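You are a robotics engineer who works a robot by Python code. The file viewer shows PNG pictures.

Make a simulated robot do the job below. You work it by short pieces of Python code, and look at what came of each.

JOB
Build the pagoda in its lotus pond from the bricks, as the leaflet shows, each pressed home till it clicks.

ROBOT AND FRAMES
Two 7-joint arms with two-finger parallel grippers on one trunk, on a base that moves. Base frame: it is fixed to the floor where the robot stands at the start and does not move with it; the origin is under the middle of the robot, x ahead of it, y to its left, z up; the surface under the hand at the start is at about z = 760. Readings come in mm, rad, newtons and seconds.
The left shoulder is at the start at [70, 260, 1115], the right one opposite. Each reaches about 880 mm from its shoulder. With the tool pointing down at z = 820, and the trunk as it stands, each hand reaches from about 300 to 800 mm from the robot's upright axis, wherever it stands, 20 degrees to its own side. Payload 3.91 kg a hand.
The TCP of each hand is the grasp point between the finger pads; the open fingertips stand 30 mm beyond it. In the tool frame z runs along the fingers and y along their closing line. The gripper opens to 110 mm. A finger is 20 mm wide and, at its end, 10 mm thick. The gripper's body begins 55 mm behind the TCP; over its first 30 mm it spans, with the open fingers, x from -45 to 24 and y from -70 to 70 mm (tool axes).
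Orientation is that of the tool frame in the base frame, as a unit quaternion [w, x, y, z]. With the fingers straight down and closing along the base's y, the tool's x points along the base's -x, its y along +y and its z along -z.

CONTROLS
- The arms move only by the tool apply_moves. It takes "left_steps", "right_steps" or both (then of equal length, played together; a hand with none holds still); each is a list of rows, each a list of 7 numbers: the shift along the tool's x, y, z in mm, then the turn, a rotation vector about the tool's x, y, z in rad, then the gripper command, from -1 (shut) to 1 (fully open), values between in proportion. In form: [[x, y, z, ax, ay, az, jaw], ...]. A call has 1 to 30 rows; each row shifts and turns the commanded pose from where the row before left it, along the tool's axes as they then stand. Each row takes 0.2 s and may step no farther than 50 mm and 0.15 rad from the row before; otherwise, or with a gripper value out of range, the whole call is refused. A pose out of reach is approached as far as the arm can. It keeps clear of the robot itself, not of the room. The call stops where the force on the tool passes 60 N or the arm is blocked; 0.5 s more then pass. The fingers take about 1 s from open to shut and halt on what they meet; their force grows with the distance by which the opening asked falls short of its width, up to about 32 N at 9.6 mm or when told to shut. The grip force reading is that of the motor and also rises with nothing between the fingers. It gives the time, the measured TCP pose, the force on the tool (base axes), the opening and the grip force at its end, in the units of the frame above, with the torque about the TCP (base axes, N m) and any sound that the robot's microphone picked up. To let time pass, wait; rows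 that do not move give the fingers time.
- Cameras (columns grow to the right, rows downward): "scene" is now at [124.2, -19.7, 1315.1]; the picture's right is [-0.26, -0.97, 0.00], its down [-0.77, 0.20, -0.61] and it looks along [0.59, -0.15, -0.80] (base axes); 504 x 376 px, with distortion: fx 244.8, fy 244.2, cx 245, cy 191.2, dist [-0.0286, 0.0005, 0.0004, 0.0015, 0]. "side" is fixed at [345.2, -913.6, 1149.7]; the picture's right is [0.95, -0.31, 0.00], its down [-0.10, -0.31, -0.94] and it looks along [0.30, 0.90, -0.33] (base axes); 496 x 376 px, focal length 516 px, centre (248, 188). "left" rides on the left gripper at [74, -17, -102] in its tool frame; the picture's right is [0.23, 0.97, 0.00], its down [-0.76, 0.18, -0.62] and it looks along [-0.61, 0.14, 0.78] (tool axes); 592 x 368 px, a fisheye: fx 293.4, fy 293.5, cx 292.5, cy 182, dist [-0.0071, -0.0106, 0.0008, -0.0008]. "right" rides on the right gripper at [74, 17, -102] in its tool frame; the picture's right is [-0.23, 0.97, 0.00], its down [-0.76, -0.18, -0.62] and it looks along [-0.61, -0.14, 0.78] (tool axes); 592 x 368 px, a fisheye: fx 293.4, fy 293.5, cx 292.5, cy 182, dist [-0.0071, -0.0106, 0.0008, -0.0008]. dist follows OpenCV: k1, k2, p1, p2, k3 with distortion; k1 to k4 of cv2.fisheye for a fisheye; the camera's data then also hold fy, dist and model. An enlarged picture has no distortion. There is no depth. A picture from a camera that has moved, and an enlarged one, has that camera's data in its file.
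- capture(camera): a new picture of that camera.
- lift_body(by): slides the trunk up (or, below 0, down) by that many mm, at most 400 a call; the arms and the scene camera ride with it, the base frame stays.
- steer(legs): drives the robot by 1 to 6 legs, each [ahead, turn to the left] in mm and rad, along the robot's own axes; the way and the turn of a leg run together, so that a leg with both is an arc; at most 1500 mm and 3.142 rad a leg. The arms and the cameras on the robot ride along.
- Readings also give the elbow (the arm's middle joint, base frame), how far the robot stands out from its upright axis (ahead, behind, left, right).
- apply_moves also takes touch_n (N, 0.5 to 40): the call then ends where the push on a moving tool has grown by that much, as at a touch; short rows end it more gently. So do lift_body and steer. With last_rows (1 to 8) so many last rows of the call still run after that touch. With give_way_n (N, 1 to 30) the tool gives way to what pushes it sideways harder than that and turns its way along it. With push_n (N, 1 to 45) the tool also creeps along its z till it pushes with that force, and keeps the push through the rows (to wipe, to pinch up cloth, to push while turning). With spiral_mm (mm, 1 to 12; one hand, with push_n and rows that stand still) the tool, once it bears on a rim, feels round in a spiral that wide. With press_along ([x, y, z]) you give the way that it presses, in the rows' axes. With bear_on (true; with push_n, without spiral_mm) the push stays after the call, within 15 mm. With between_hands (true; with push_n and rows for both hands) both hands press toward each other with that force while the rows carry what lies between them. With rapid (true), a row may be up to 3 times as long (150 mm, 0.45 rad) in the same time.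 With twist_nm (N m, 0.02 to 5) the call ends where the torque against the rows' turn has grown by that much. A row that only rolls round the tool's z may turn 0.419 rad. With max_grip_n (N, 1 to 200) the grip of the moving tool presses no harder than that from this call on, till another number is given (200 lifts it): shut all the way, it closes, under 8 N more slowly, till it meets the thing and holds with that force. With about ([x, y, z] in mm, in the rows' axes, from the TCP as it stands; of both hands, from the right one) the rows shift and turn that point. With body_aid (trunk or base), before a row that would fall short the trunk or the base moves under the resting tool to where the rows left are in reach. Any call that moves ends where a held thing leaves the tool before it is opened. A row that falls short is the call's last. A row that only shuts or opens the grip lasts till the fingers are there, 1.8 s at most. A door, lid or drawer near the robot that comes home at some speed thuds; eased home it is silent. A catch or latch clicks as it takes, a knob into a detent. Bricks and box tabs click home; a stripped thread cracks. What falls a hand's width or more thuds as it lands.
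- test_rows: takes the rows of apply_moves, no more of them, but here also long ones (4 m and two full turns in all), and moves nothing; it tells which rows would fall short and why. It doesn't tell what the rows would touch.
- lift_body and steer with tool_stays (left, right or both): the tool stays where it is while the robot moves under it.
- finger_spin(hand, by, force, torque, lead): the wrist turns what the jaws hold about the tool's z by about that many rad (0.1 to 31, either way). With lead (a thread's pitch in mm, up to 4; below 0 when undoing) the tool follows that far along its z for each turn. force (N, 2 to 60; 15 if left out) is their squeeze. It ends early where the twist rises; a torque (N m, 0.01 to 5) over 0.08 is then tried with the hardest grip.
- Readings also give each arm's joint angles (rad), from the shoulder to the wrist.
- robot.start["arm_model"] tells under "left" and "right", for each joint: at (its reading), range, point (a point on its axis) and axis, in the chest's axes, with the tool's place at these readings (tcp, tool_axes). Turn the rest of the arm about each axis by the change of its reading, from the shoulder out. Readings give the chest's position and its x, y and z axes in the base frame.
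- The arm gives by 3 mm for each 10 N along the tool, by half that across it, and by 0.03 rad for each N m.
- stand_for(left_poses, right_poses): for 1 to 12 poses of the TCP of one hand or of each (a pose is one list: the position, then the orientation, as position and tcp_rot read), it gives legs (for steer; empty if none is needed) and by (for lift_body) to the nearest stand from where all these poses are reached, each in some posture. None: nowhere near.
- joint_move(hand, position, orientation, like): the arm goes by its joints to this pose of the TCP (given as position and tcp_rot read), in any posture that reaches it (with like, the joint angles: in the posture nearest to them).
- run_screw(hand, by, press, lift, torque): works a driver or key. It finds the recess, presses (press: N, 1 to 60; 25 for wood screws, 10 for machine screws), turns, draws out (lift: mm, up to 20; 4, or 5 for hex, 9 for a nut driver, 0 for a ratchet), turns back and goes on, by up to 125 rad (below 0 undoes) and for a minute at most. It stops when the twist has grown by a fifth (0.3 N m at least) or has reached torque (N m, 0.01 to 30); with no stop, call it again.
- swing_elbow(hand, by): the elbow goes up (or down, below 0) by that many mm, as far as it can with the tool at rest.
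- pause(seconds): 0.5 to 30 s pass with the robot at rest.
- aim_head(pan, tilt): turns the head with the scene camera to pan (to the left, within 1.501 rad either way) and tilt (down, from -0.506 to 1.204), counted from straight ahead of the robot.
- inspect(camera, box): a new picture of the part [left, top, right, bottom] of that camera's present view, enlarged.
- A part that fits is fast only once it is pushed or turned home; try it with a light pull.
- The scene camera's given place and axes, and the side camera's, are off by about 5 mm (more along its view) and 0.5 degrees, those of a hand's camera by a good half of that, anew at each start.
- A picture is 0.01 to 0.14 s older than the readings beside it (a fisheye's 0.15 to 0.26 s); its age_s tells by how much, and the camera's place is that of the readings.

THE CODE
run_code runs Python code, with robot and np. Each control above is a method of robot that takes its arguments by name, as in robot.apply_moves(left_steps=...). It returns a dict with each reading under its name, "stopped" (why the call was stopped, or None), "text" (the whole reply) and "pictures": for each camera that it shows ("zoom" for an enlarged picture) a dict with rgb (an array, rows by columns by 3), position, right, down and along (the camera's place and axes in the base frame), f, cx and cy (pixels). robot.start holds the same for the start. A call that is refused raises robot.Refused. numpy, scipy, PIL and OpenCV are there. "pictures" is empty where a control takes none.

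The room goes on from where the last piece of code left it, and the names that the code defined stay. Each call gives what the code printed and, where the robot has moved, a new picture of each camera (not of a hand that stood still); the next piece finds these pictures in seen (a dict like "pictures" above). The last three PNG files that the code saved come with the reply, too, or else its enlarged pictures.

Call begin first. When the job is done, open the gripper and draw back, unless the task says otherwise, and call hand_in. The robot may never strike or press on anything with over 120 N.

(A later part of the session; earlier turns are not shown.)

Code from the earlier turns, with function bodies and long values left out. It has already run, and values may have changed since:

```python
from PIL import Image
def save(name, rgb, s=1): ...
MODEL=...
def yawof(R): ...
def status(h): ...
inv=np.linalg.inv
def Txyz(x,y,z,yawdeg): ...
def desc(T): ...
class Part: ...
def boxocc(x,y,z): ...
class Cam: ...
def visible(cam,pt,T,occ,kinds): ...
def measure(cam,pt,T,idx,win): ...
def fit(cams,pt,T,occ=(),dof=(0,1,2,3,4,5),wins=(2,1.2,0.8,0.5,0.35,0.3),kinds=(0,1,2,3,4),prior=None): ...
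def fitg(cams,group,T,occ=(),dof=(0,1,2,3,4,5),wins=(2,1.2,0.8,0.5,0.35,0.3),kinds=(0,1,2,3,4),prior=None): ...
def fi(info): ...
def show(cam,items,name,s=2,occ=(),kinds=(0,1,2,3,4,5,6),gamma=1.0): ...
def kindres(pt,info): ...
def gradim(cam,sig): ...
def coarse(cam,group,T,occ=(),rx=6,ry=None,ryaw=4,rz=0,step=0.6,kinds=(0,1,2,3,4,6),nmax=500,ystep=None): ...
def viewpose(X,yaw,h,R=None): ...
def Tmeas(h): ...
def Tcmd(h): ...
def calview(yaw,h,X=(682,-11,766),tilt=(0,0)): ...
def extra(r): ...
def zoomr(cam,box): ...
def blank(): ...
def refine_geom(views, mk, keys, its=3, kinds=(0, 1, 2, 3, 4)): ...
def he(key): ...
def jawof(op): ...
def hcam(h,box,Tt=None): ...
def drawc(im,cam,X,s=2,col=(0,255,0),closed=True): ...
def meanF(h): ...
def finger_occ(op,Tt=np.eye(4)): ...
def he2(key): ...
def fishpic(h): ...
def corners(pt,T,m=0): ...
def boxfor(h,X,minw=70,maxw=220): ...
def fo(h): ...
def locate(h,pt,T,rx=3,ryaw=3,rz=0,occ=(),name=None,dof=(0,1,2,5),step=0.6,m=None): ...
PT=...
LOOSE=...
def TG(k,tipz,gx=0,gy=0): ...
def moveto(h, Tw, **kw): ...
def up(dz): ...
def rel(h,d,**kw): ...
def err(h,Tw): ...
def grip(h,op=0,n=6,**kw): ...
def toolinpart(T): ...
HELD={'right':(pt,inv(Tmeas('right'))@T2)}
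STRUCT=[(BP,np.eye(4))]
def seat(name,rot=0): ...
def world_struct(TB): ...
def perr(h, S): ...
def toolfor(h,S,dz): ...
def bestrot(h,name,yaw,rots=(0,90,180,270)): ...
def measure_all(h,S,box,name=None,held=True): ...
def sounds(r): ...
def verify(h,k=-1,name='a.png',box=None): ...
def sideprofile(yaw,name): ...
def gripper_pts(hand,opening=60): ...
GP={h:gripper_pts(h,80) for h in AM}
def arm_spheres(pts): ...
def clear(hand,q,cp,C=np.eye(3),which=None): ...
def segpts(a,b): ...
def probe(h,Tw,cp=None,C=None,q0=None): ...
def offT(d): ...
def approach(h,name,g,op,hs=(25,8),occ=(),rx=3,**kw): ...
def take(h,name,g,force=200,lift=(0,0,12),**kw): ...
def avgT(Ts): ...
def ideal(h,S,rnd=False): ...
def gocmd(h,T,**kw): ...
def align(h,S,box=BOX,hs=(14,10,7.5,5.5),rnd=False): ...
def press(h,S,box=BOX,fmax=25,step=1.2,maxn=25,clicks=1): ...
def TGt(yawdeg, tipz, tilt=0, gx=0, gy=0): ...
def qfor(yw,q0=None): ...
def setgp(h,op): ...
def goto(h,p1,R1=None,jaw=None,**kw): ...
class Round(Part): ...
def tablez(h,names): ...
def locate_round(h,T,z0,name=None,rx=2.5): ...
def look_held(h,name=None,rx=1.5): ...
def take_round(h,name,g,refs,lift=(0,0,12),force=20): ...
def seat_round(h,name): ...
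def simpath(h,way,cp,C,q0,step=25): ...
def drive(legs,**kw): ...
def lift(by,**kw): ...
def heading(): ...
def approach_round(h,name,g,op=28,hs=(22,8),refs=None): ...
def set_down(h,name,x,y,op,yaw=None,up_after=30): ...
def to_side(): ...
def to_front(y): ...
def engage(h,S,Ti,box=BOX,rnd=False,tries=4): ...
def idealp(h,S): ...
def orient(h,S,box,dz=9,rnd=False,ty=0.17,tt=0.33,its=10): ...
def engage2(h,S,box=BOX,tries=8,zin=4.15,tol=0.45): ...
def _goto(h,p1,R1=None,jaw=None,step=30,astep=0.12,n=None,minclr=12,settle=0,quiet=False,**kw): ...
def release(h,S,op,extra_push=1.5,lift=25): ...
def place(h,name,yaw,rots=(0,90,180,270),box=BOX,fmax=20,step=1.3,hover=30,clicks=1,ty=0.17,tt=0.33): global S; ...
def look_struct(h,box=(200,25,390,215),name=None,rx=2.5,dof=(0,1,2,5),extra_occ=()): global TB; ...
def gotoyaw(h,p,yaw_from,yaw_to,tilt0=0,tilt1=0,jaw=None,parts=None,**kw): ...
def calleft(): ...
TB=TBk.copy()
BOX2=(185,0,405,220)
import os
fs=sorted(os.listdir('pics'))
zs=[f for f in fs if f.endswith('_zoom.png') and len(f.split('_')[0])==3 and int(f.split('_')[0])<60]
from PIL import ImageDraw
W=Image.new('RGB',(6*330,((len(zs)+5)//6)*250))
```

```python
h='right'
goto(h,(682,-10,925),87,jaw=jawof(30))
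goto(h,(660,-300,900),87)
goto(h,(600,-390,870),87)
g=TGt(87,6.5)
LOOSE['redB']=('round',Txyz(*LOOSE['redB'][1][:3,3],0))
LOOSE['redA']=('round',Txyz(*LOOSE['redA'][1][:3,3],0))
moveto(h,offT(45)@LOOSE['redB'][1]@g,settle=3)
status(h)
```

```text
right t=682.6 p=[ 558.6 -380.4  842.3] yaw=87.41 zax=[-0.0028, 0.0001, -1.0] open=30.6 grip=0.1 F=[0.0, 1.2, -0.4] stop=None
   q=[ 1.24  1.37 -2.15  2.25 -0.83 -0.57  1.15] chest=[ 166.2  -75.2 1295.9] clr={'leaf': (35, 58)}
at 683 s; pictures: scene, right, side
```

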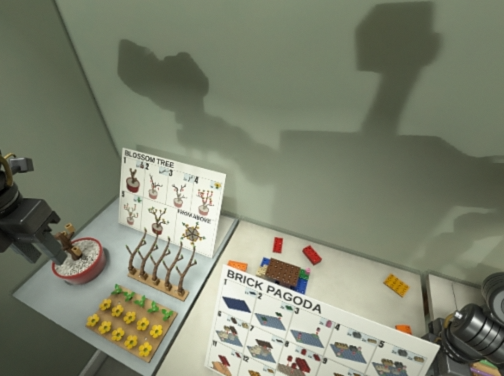

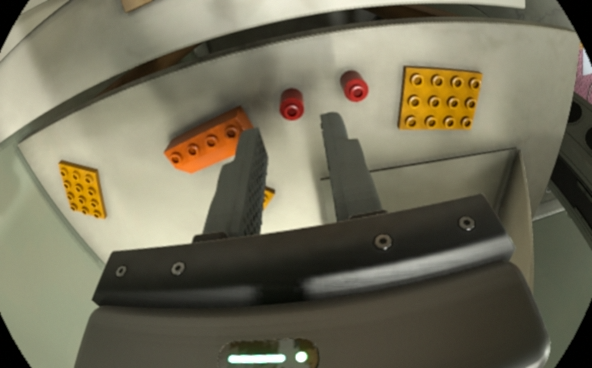

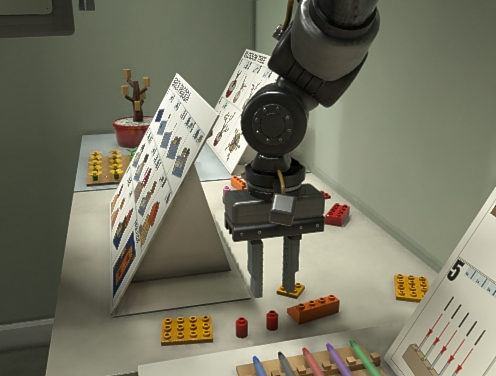

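```python
approach_round(h,'redB',g,26,hs=(28,10),refs=['yelF','slopeR'])
take_round(h,'redB',g,['yelF','slopeR'],lift=(0,0,14))
```

```text
table z [760.58 761.13]
round xyz=[560.06, -380.13, 760.86] yaw=0.00 zax=[0.0, 0.0, 1.0] n=109 good=104 inl=0.95 rms=0.088 free z 762.24
err [-1.24  0.67  0.16  0.08 -0.08  0.08]
table z [759.7  760.13]
round xyz=[558.61, -381.89, 759.91] yaw=0.00 zax=[0.0, 0.0, 1.0] n=104 good=93 inl=0.91 rms=0.082 free z 761.19
err [-0.09  0.01 -0.29  0.08 -0.08  0.08]
F [ 0.13 -0.35 -0.21]
opening 14.9 grip 18.4 F [-0.08 -0.05  0.11] []
table z [761.19 760.81]
round xyz=[559.87, -381.12, 761.0] yaw=0.00 zax=[0.0, 0.0, 1.0] n=82 good=75 inl=0.96 rms=0.082 free z 762.24
after xyz=[-0.37, 0.12, 36.7] yaw=-93.08 zax=[0.0028, -0.0001, -1.0]
held xyz=[-0.35, -0.05, 36.69] yaw=-93.08 zax=[0.0031, 0.0073, -1.0] xyz=[560.94, -381.32, 774.11] yaw=0.00 zax=[0.0003, 0.0074, 1.0] n=84 good=67 inl=0.92 rms=0.073 14.9
right t=690.0 p=[ 560.6 -381.1  810.8] yaw=86.92 zax=[0.0028, -0.0001, -1.0] open=14.9 grip=18.8 F=[1.1, -0.1, 0.9] stop=None
   q=[ 1.13  1.32 -2.15  2.16 -0.69 -0.59  1.07] chest=[ 166.4  -74.9 1295.9] clr={'leaf': (40, 68)}
at 690 s; pictures: scene, right, side, a.png
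```

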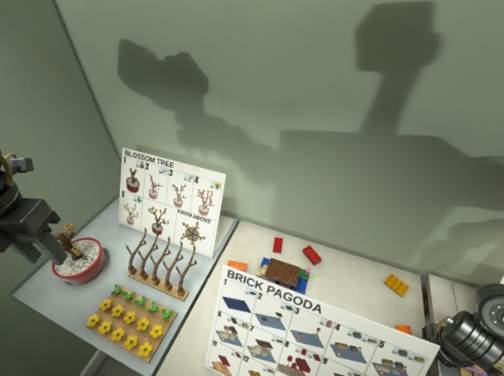

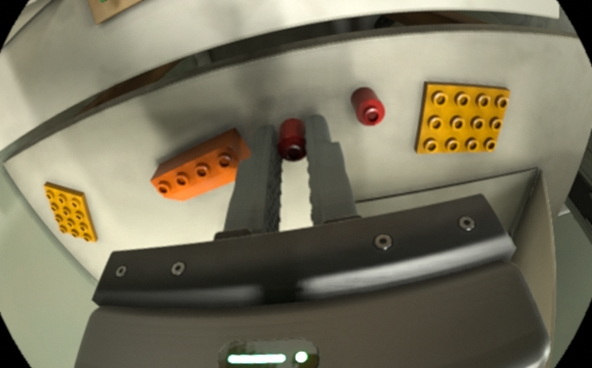

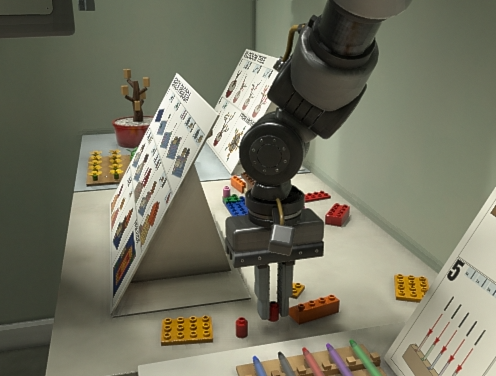

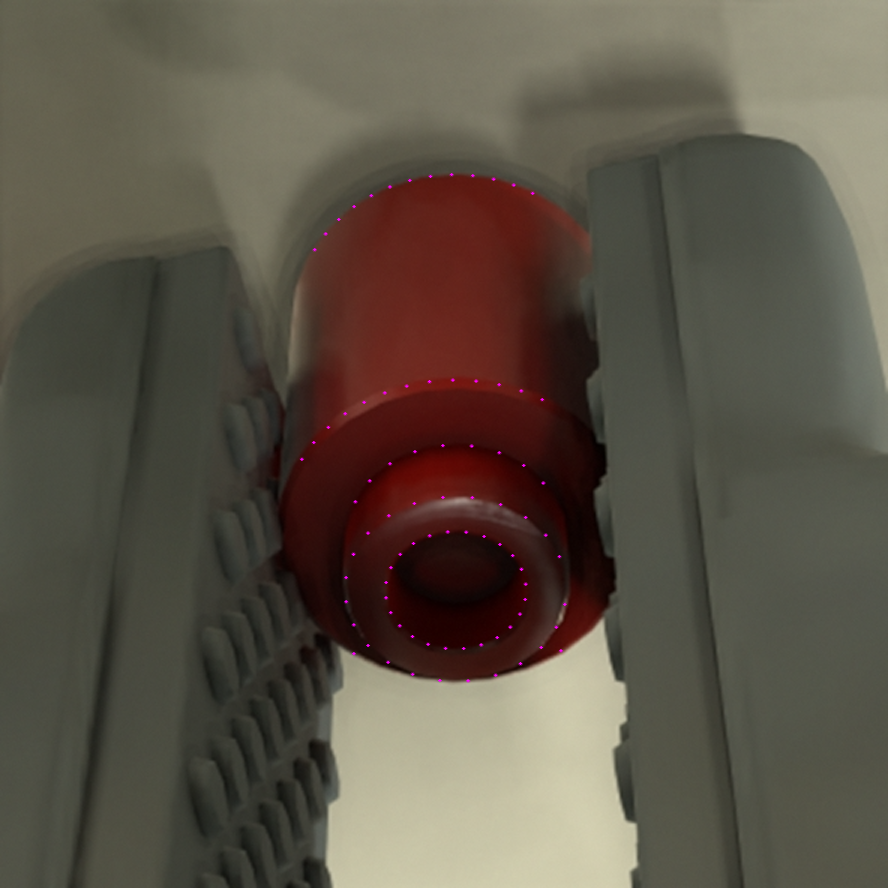

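```python
rel(h,(0,0,45),step=15)
goto(h,(660,-300,905),87)
goto(h,(695,-20,925),87)
S=seat_round(h,'red2')
print(desc(TB@S))
moveto(h,toolfor(h,S,25),settle=3,step=12); status(h)
look_held(h); T,info=look_struct(h,BOX2,rx=4,name='a.png'); print(desc(T),fi(info))
print(desc(inv(HELD[h][1])))
```

```text
xyz=[706.51, -2.12, 830.08] yaw=0.00 zax=[0.0, 0.0, 1.0]
right t=696.6 p=[704.9  -3.4 890.4] yaw=86.92 zax=[0.0028, -0.0001, -1.0] open=14.9 grip=18.2 F=[0.0, 0.0, 0.6] stop=None
   q=[ 1.49  0.33 -1.95  1.58 -1.16 -0.08  1.74] chest=[ 167.4  -75.2 1293.2] clr={'wall': (75, 100)}
xyz=[680.53, -9.28, 759.08] yaw=-92.80 zax=[0.0, 0.0, 1.0] n=1484 good=1155 inl=0.79 rms=0.098
xyz=[-0.34, -0.09, 36.69] yaw=-93.08 zax=[0.0023, 0.0092, -1.0]
at 697 s; pictures: scene, right, side, a.png
```

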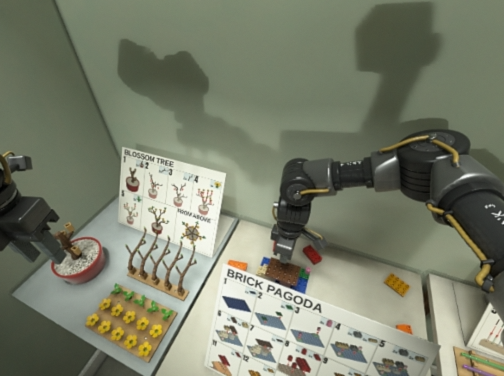

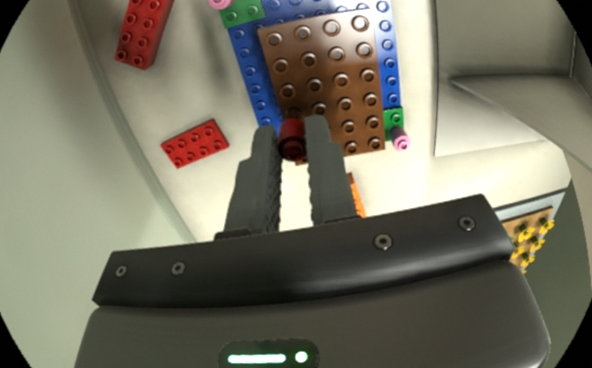

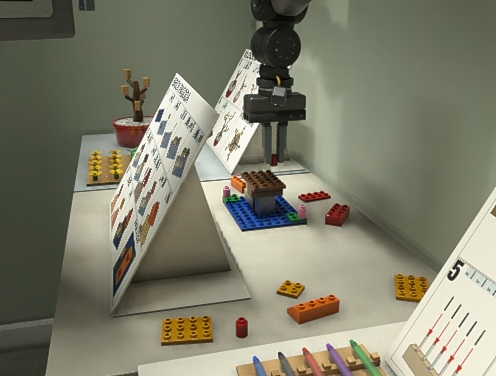

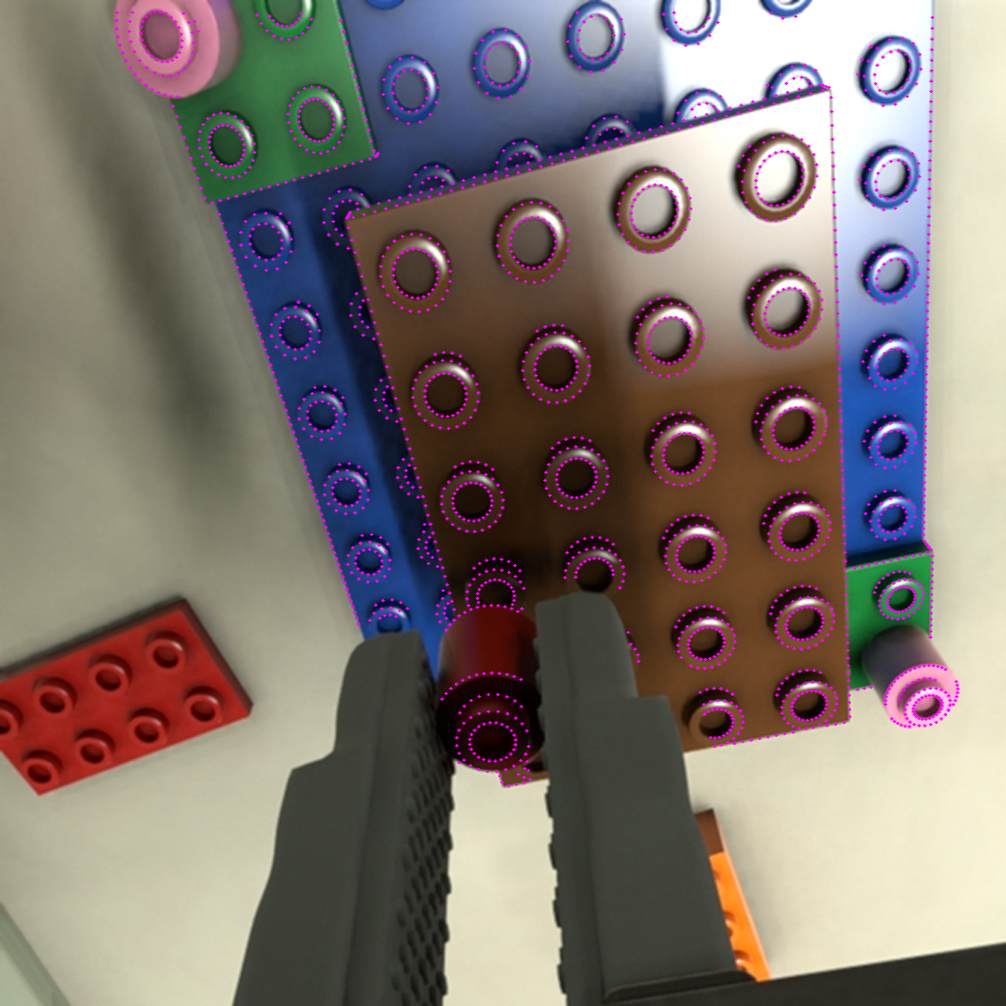

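```python
Ti=align(h,S,BOX2,rnd=True)
ok=engage(h,S,Ti,BOX2,rnd=True); print(ok)
e,info=measure_all(h,S,BOX2,'a.png'); print(e,meanF(h))
z=zoomr('side',[235,150,305,203]); save('b.png',z['rgb'],1.5)
```

```text
align 14 [ 0.52  0.05 14.41  0.05  0.04  0.14] n=1451 good=1158 inl=0.82 rms=0.093 [ 0.09  0.38 -0.06]
align 10 [-0.26 -0.03  9.89 -0.03 -0.08  0.12] n=1443 good=1083 inl=0.77 rms=0.105 [-0.06  0.08 -0.05]
align 7.5 [ 0.08  0.17  7.57 -0.04 -0.09  0.11] n=1435 good=1076 inl=0.77 rms=0.105 [-0.51  0.06 -0.13]
align 5.5 [ 0.22  0.35  5.33 -0.03 -0.09  0.12] n=1424 good=1087 inl=0.78 rms=0.106 [ 0.04 -0.07  0.28]
engage [ 0.13 -0.06  3.46  0.45  0.24  0.03] [0.59 0.07 1.32] []
True
[ 0.13 -0.06  3.46  0.49  0.25  0.03] [0.59 0.07 1.32]
at 702 s; pictures: scene, right, side, a.png, b.png
```

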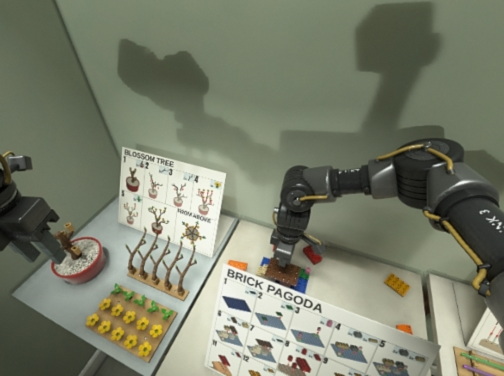

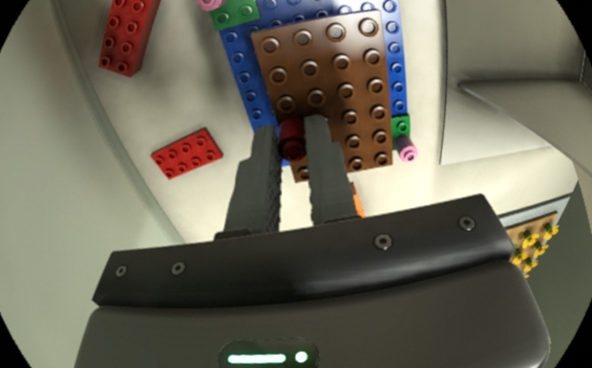

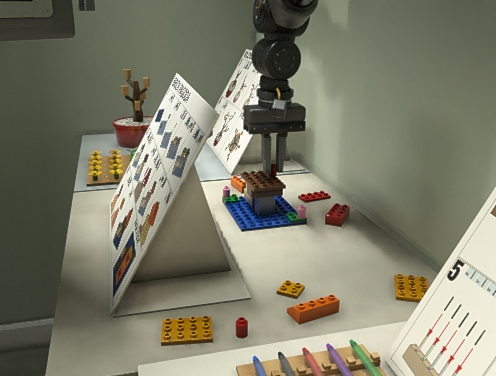

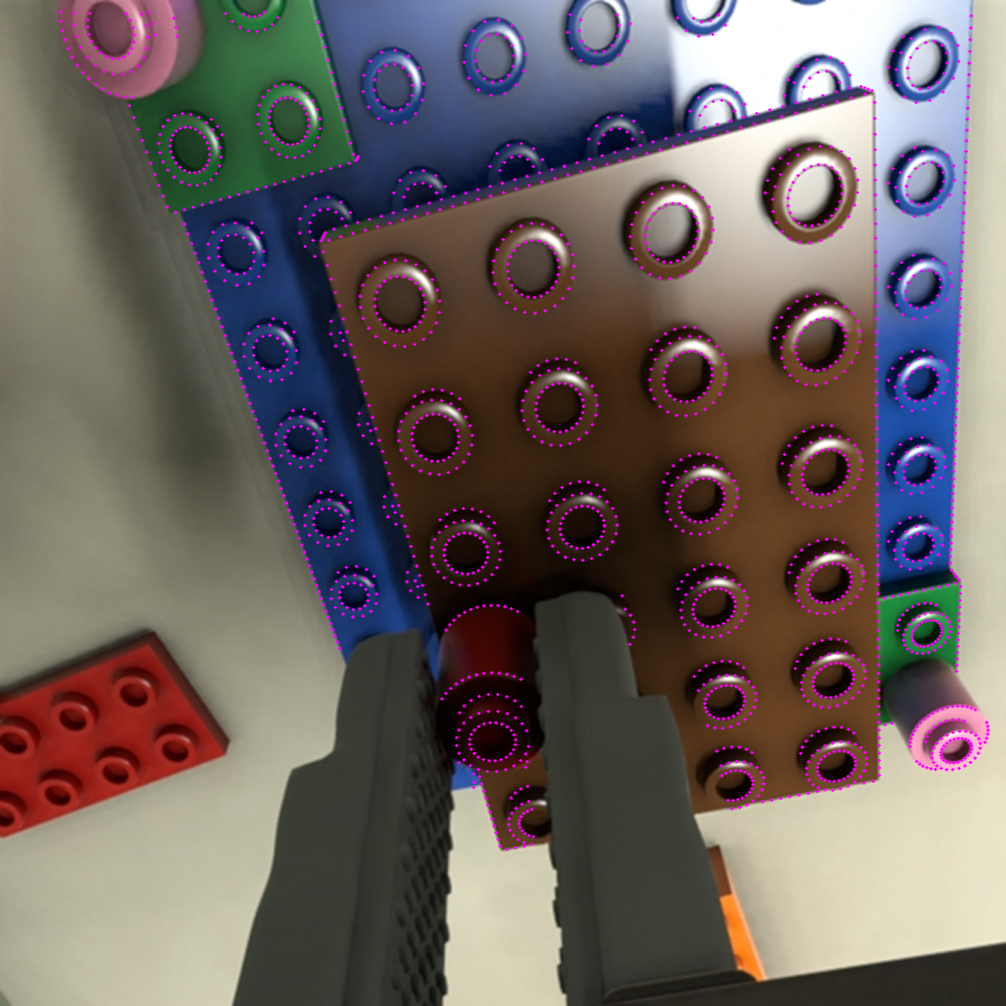

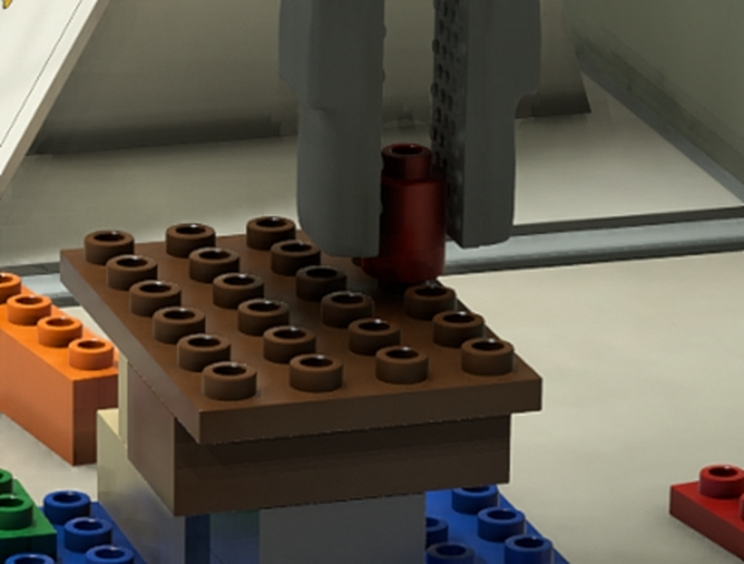

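```python
hd=press(h,S,BOX2,fmax=9,step=1.1); print(hd)
```

```text
0 F [-0.25  0.38  3.11] tq [-0.01, -0.01, 0.02] e [ 0.12 -0.07  3.19  0.48  0.23  0.02] Hz 36.7 []
1 F [-0.45  0.97  4.2 ] tq [0.02, 0.02, 0.02] e [ 0.12 -0.11  2.75  0.67  0.25  0.06] Hz 36.7 []
2 F [-0.43  1.05  3.52] tq [0.05, -0.01, -0.01] e [ 0.1  -0.07  0.93  0.71  0.25  0.08] Hz 36.7 []
3 F [0.28 0.25 3.88] tq [0.02, 0.01, 0.01] e [0.1  0.01 0.3  0.64 0.28 0.05] Hz 36.7 ['heard: click']
['heard: click']
at 706 s; pictures: scene, right, side, 1190_zoom.png, 1192_zoom.png, 1193_zoom.png
```

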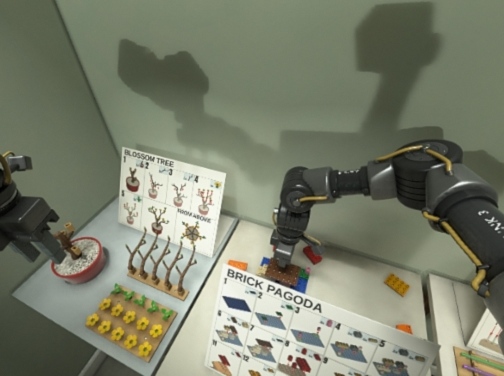

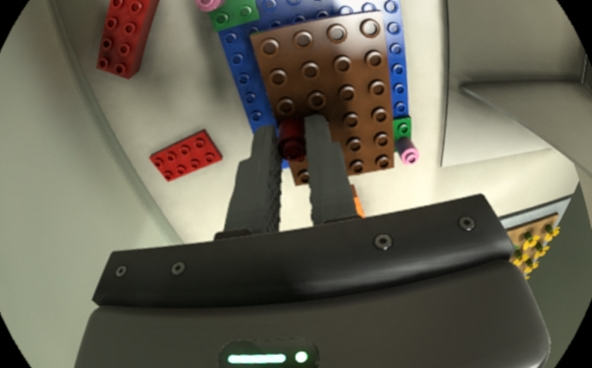

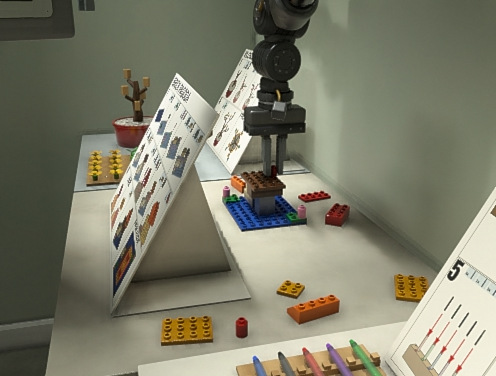

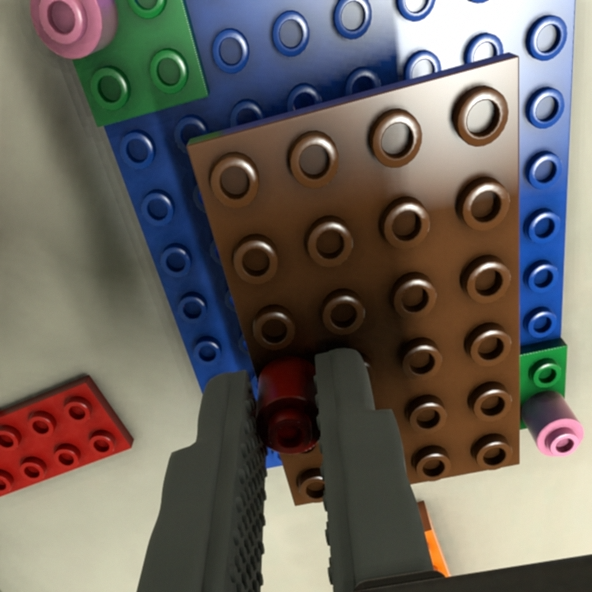

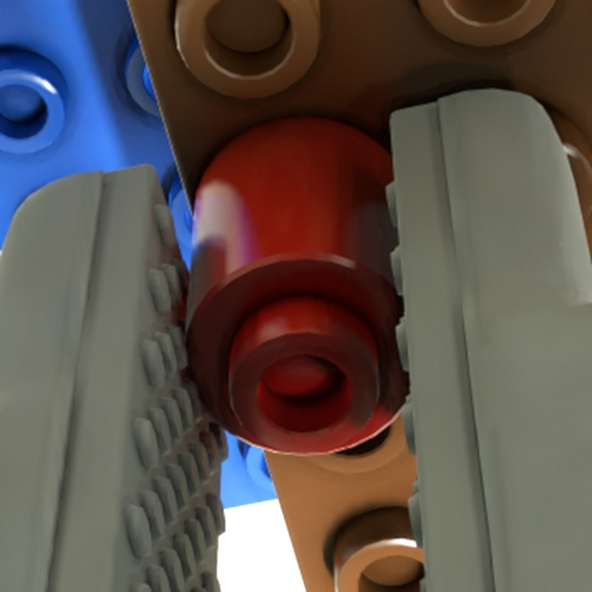

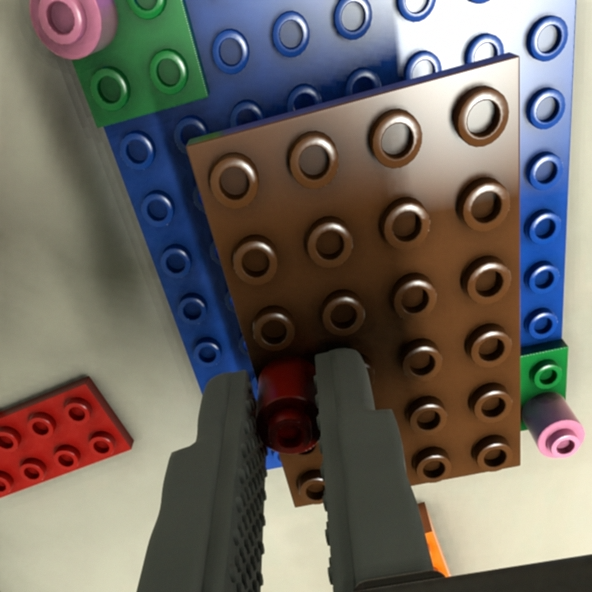

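```python
release(h,S,26,extra_push=1.2,lift=30); verify(h,name='b.png'); del LOOSE['redB']
goto(h,(695,-20,925),87)
goto(h,(660,-300,905),87)
goto(h,(570,-400,870),87)
g=TGt(87,6.5)
moveto(h,offT(45)@LOOSE['redA'][1]@g,settle=3); status(h)
approach_round(h,'redA',g,26,hs=(28,10),refs=['yelF','slopeR'])
```

```text
extra [ 0.32 -0.48  7.95] []
unload [ 0.05 -0.17  3.36] []
unload [-0.29 -0.25  0.5 ] []
opening 25.7 grip 0.1 F [-0.04 -0.01  0.  ] []
verify: struct xyz=[680.92, -7.85, 759.83] yaw=-92.78 zax=[0.0, 0.0, 1.0] n=622 good=538 inl=0.91 rms=0.084 | part off [-0.38 -1.87  3.7 ] [0. 0. 0.] n=82 good=58 inl=0.89 rms=0.089
right t=718.7 p=[ 518.4 -385.2  841.7] yaw=86.92 zax=[-0.0042, 0.0015, -1.0] open=25.7 grip=0.1 F=[0.2, 0.0, 0.2] stop=None
   q=[ 1.2   1.41 -2.21  2.35 -0.77 -0.68  1.14] chest=[ 166.4  -75.8 1289.8] clr={'leaf': (31, 45)}
table z [759.47 759.01]
round xyz=[517.32, -382.1, 759.24] yaw=0.00 zax=[0.0, 0.0, 1.0] n=109 good=100 inl=0.94 rms=0.084 free z 760.41
err [-0.18  0.5   0.04  0.48 -0.17  0.08]
table z [760.2  760.37]
round xyz=[517.31, -384.13, 760.28] yaw=0.00 zax=[0.0, 0.0, 1.0] n=104 good=94 inl=0.95 rms=0.088 free z 761.36
err [-0.19  0.57  0.08 -0.24  0.25  0.16]
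at 721 s; pictures: scene, right, side, b.png, a.png
```

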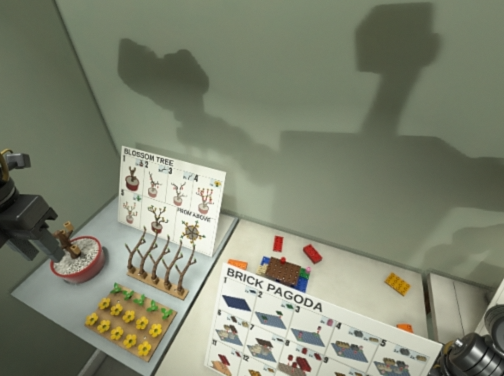

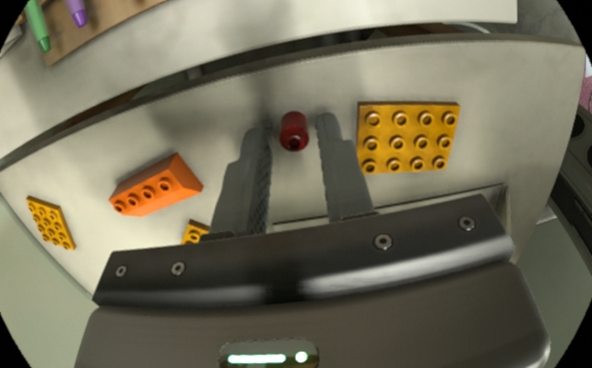

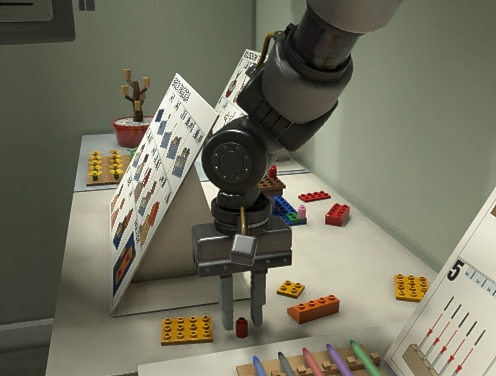

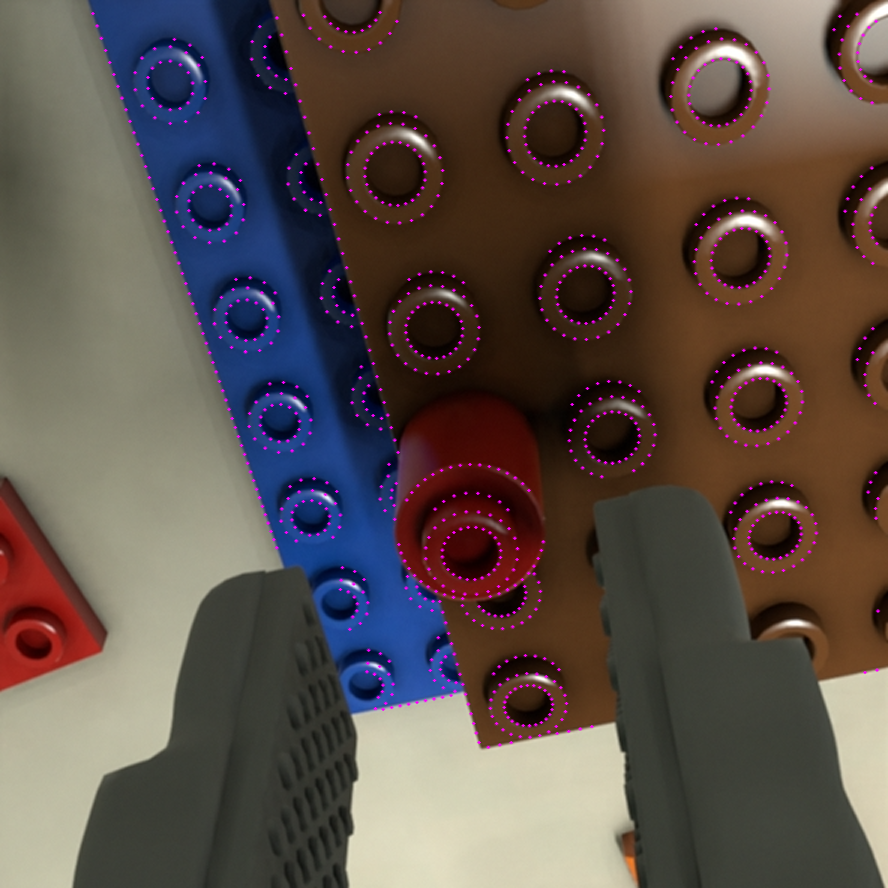

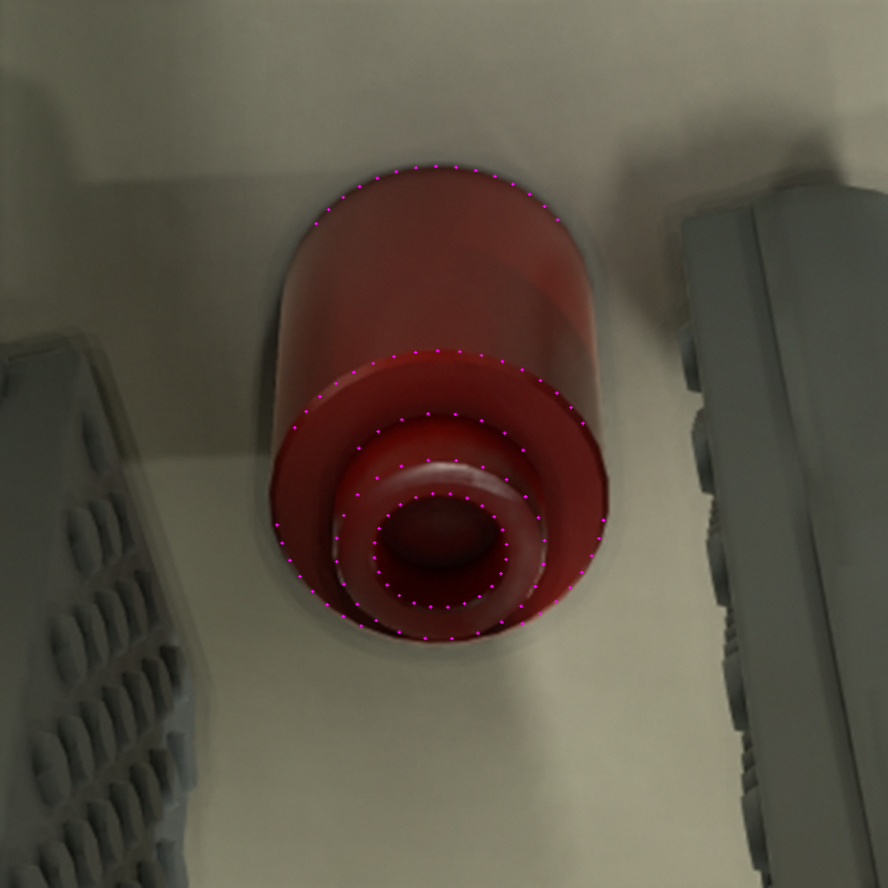

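```python
take_round(h,'redA',g,['yelF','slopeR'],lift=(0,0,14))
rel(h,(25,-10,45),step=15)
goto(h,(600,-390,880),87)
goto(h,(660,-300,905),87)
goto(h,(662,-20,935),87)
S=seat_round(h,'red1'); print(desc(TB@S))
moveto(h,toolfor(h,S,25),settle=3,step=12); status(h)
look_held(h); T,info=look_struct(h,BOX2,rx=4); print(desc(T),fi(info))
Ti=align(h,S,BOX2,rnd=True)
ok=engage(h,S,Ti,BOX2,rnd=True); print(ok)
e,info=measure_all(h,S,BOX2,'a.png'); print(e,meanF(h))
z=zoomr('side',[235,150,305,203]); save('b.png',z['rgb'],1.5)
```

```text
F [-0.05  0.02 -0.21]
opening 14.6 grip 18.5 F [-0.27 -0.22  0.27] []
table z [760.   760.41]
round xyz=[516.78, -384.4, 760.21] yaw=0.00 zax=[0.0, 0.0, 1.0] n=82 good=74 inl=0.93 rms=0.083 free z 760.84
after xyz=[-0.28, -0.1, 37.19] yaw=-92.59 zax=[0.0015, 0.0042, -1.0]
held xyz=[-0.15, -0.24, 37.19] yaw=-92.59 zax=[-0.0038, 0.0081, -1.0] xyz=[516.45, -383.51, 773.61] yaw=0.00 zax=[-0.0053, 0.0039, 1.0] n=82 good=69 inl=0.87 rms=0.094 14.6
right t=726.1 p=[ 516.1 -383.6  810.8] yaw=87.41 zax=[0.0015, 0.0042, -1.0] open=14.6 grip=18.5 F=[-0.6, -0.1, -0.2] stop=None
   q=[ 1.06  1.36 -2.15  2.27 -0.64 -0.7   1.06] chest=[ 167.   -75.7 1288.8] clr={'leaf': (31, 52)}
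xyz=[656.72, 0.84, 830.44] yaw=-0.48 zax=[0.0, 0.0, 1.0]
right t=734.0 p=[656.3   0.6 892. ] yaw=86.92 zax=[-0.0039, 0.0128, -0.9999] open=14.6 grip=19.0 F=[-0.6, 0.1, 0.0] stop=None
   q=[ 1.49  0.31 -1.97  1.74 -1.15 -0.14  1.9 ] chest=[ 166.4  -75.8 1294.8] clr={'leaf': (79, 70), 'wall': (78, 100)}
xyz=[680.45, -8.85, 759.82] yaw=-92.71 zax=[0.0, 0.0, 1.0] n=1351 good=1169 inl=0.89 rms=0.089
align 14 [ 0.37 -0.04 14.84 -0.1  -0.04 -0.08] n=1290 good=1071 inl=0.86 rms=0.085 [-0.09  0.03 -0.5 ]
align 10 [-0.33 -0.23  9.6  -0.06 -0.06 -0.1 ] n=1254 good=1002 inl=0.85 rms=0.085 [ 0.08 -0.2  -0.06]
align 7.5 [ 0.71  0.23  7.57 -0.14 -0.14 -0.11] n=1202 good=1008 inl=0.88 rms=0.088 [-0.15  0.08 -0.28]
align 5.5 [ 0.24 -0.9   5.35 -0.15 -0.11 -0.12] n=1193 good=994 inl=0.88 rms=0.091 [-0.36  0.22  0.08]
engage [ 0.03 -0.03  2.89  0.21  0.05 -0.16] [ 0.17 -1.16  2.3 ] []
True
[ 0.04 -0.03  2.88  0.15  0.06 -0.16] [ 0.17 -1.16  2.3 ]
at 739 s; pictures: scene, right, side, a.png, b.png
```

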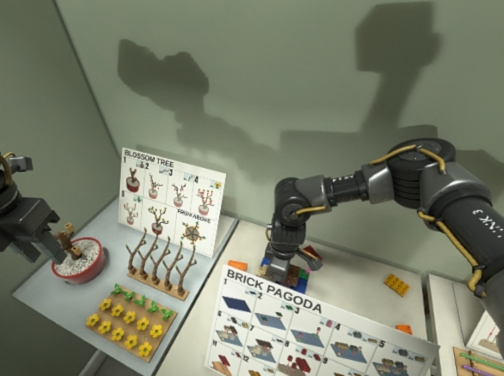

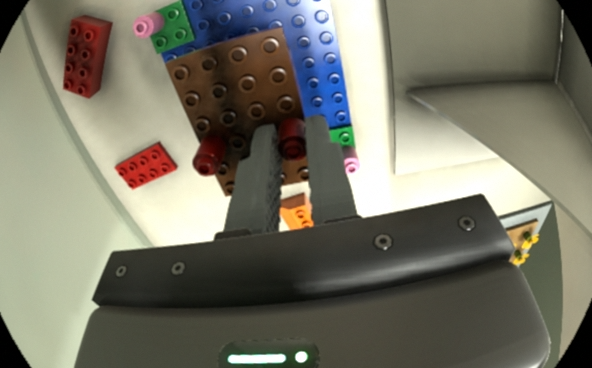

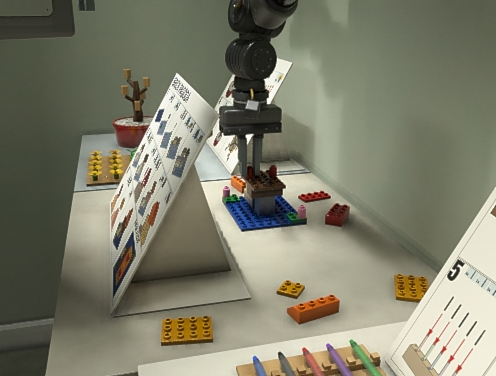

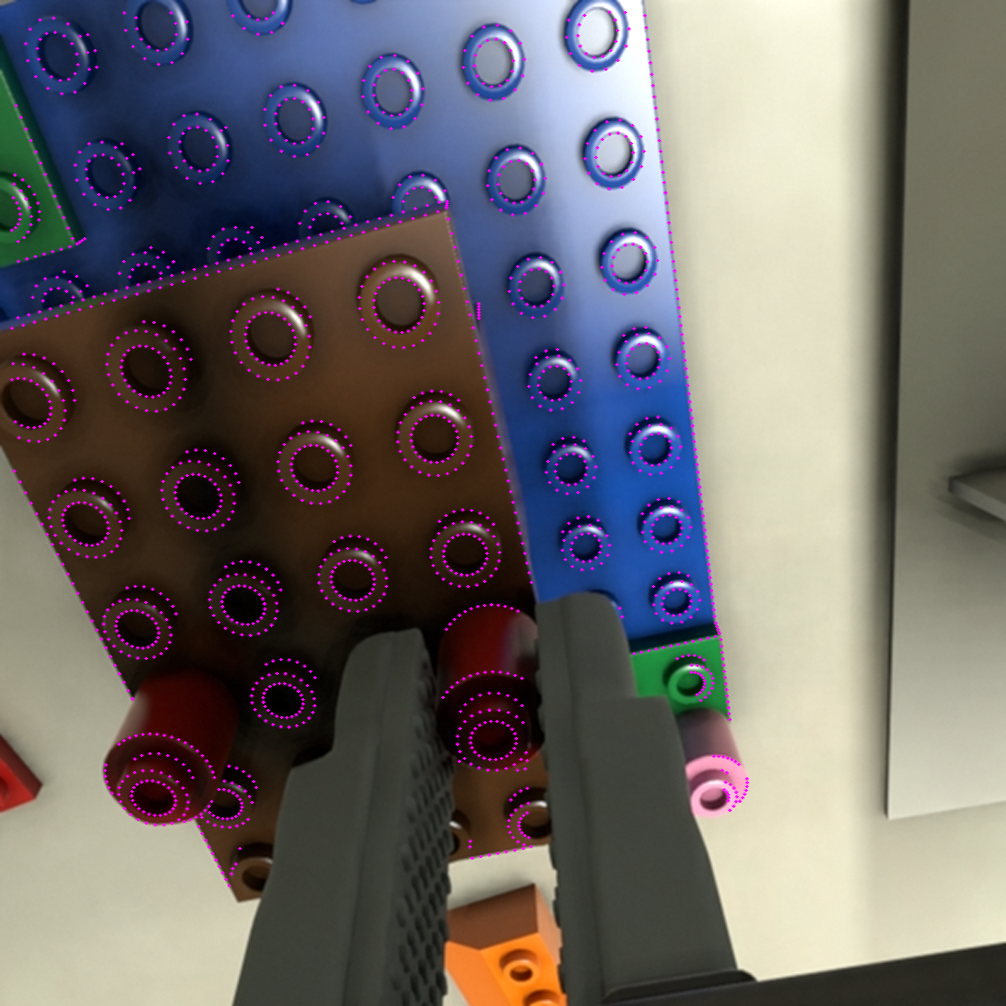

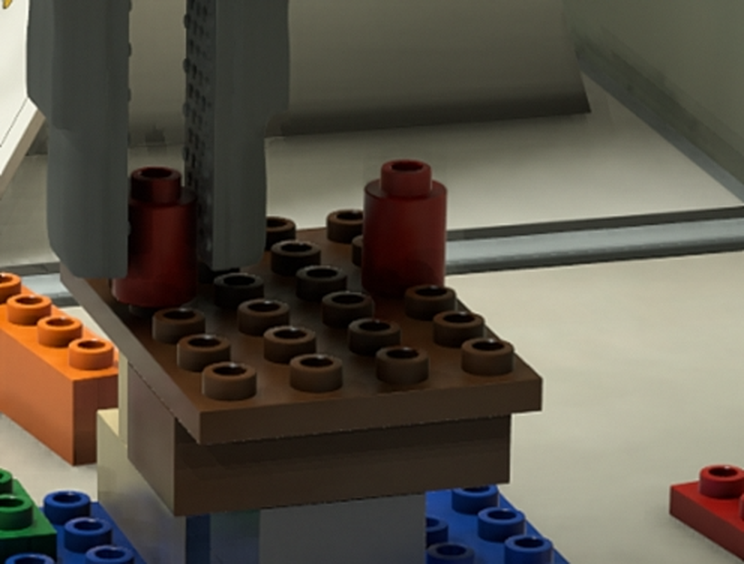

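```python
hd=press(h,S,BOX2,fmax=9,step=1.1); print(hd)
if hd:
    release(h,S,26,extra_push=1.2,lift=35); verify(h,name='a.png'); del LOOSE['redA']
z=zoomr('side',[235,150,305,203]); save('b.png',z['rgb'],1.5)
```

```text
0 F [ 0.35 -0.72  2.83] tq [-0.03, -0.07, -0.01] e [ 0.02 -0.02  2.86  0.19  0.05 -0.14] Hz 37.2 []
1 F [ 0.46 -0.52  3.36] tq [-0.05, -0.02, 0.0] e [ 0.03 -0.    0.9   0.2   0.06 -0.16] Hz 37.2 []
2 F [ 0.3  -0.72  3.31] tq [-0.05, -0.03, 0.03] e [ 0.02  0.03  0.02  0.28  0.05 -0.16] Hz 37.2 ['heard: click']
['heard: click']
extra [ 0.29 -1.22  5.48] []
unload [ 0.51 -0.69  3.05] []
unload [-0.01 -0.46  0.75] []
opening 25.7 grip 0.2 F [-0.09  0.23 -0.08] []
verify: struct xyz=[681.77, -9.62, 759.65] yaw=-92.63 zax=[0.0, 0.0, 1.0] n=795 good=705 inl=0.92 rms=0.074 | part off [-0.46 -1.76  3.59] [0. 0. 0.] n=85 good=65 inl=0.93 rms=0.089
at 749 s; pictures: scene, right, side, a.png, b.png
```

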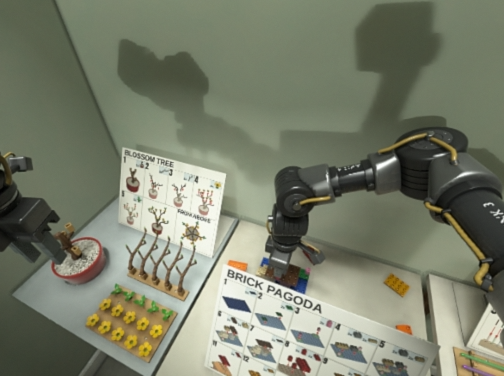

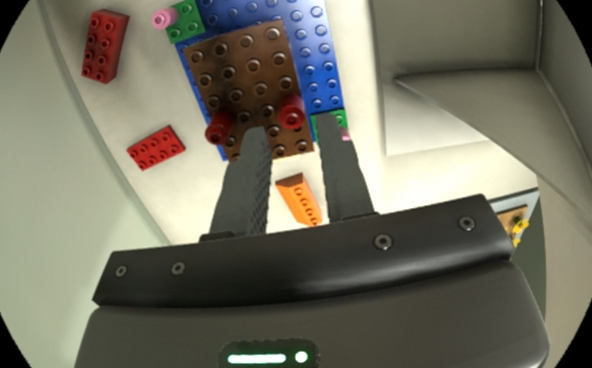

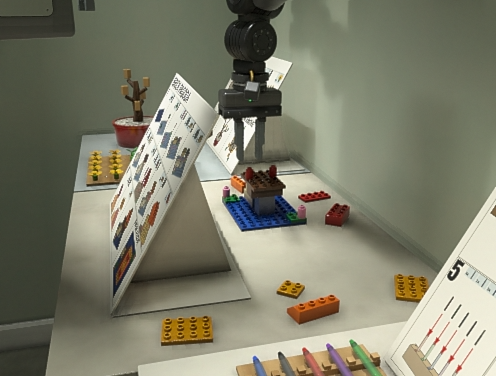

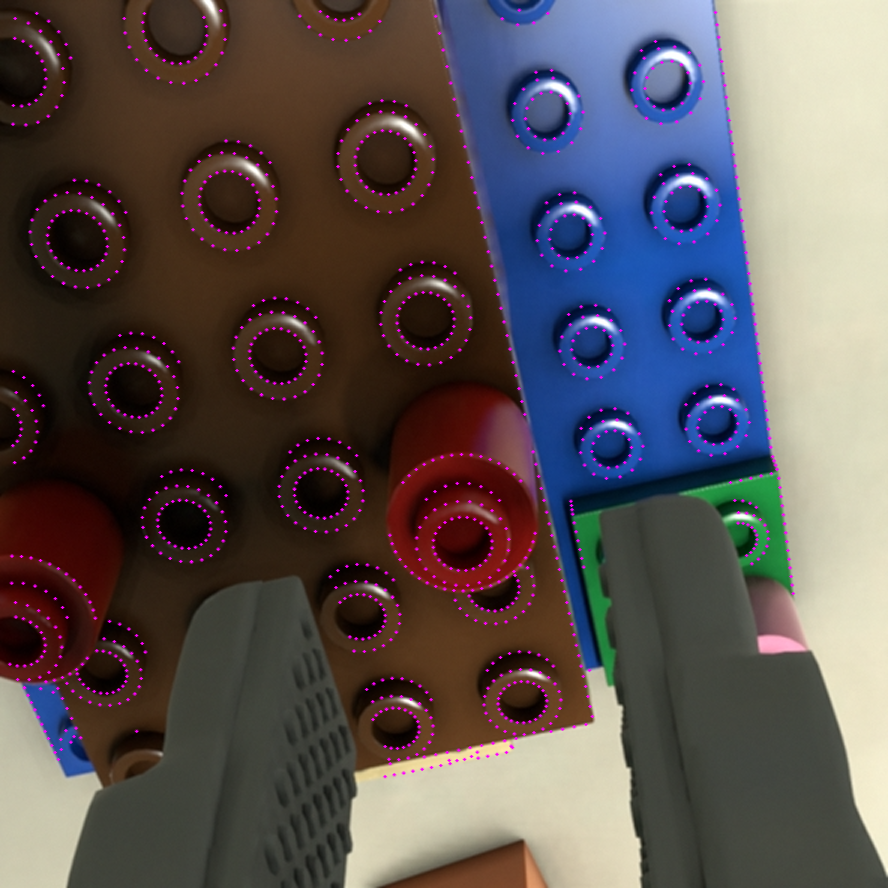

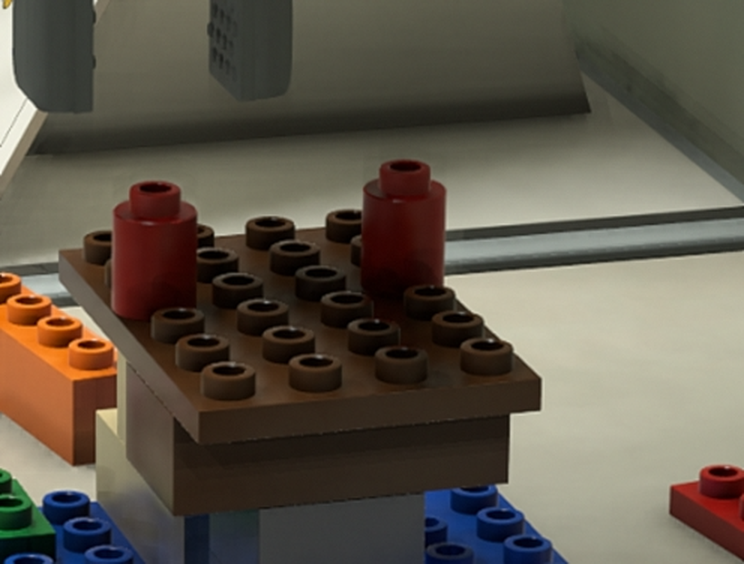

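```python
print(vars(PT['slope']).keys())
def bdist(P,pt,T):
    c=corners(pt,np.eye(4),0); lo,hi=c.min(0),c.max(0)
    Pl=(P-T[:3,3])@T[:3,:3]; d=np.maximum(np.maximum(lo-Pl,Pl-hi),0)
    return float(np.linalg.norm(d,axis=1).min())
def sclear(h,Tw,op,skip=()):
    setgp(h,op); P=GP[h]@Tw[:3,:3].T+Tw[:3,3]; out={}
    out['struct']=round(min(bdist(P,pt,TB@s) for pt,s in STRUCT),1)
    for n,(k,T) in LOOSE.items():
        if n in skip: continue
        d=bdist(P,PT[k],T)
        if d<25: out[n]=round(d,1)
    out['table']=round(float(P[:,2].min()-760),1)
    return out
print(corners(PT['b42'],np.eye(4),0))
T=LOOSE['red24'][1]
for k,tilt,op in ((1,12,72),(1,15,72),(1,18,72),(1,21,72),(0,10,42),(0,15,42),(0,20,42)):
    g=TGt(90*k,9,tilt); Tw=T@g; setgp(h,op)
    print(k,tilt,round(yawof(Tw[:3,:3])),probe(h,Tw,q0=qfor(yawof(Tw[:3,:3])%360)),sclear(h,Tw,op,['red24']))
```

```text
dict_keys(['nu', 'nv', 'h', 'kind', 'H', 'a', 'b', 'studs', 'planes', 'X', 'Tn', 'N1', 'N2', 'K', 'PN', 'PD'])
[[-31.67 -15.67   0.  ]
 [-31.67 -15.67  23.2 ]
 [-31.67  15.67   0.  ]
 [-31.67  15.67  23.2 ]
 [ 31.67 -15.67   0.  ]
 [ 31.67 -15.67  23.2 ]
 [ 31.67  15.67   0.  ]
 [ 31.67  15.67  23.2 ]]
1 12 47 (True, array([ 1.32,  0.57, -2.03,  1.39, -0.75, -0.19,  1.98]), {'wall': (28, 12)}) {'struct': 15.5, 'table': 7.1}
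1 15 47 (True, array([ 1.3 ,  0.6 , -2.03,  1.43, -0.7 , -0.24,  1.96]), {'wall': (34, 15)}) {'struct': 13.7, 'table': 6.5}
1 18 47 (True, array([ 1.29,  0.64, -2.02,  1.47, -0.64, -0.29,  1.94]), {'wall': (40, 18)}) {'struct': 11.9, 'table': 6.0}
1 21 47 (True, array([ 1.27,  0.66, -2.02,  1.51, -0.57, -0.33,  1.91]), {'wall': (47, 18)}) {'struct': 10.3, 'table': 5.5}
0 10 -43 (True, array([ 1.36,  0.35, -2.11,  1.2 , -1.01, -0.13, -2.61]), {'wall': (34, 17)}) {'struct': 19.3, 'table': 7.4}
0 15 -43 (True, array([ 1.36,  0.3 , -2.14,  1.21, -1.05, -0.2 , -2.55]), {'wall': (48, 23)}) {'struct': 8.3, 'table': 6.5}
0 20 -43 (True, array([ 1.35,  0.25, -2.17,  1.21, -1.1 , -0.26, -2.49]), {'wall': (63, 29)}) {'struct': 0.0, 'table': 5.7}
at 749 s; pictures: none, as the robot has not moved
```

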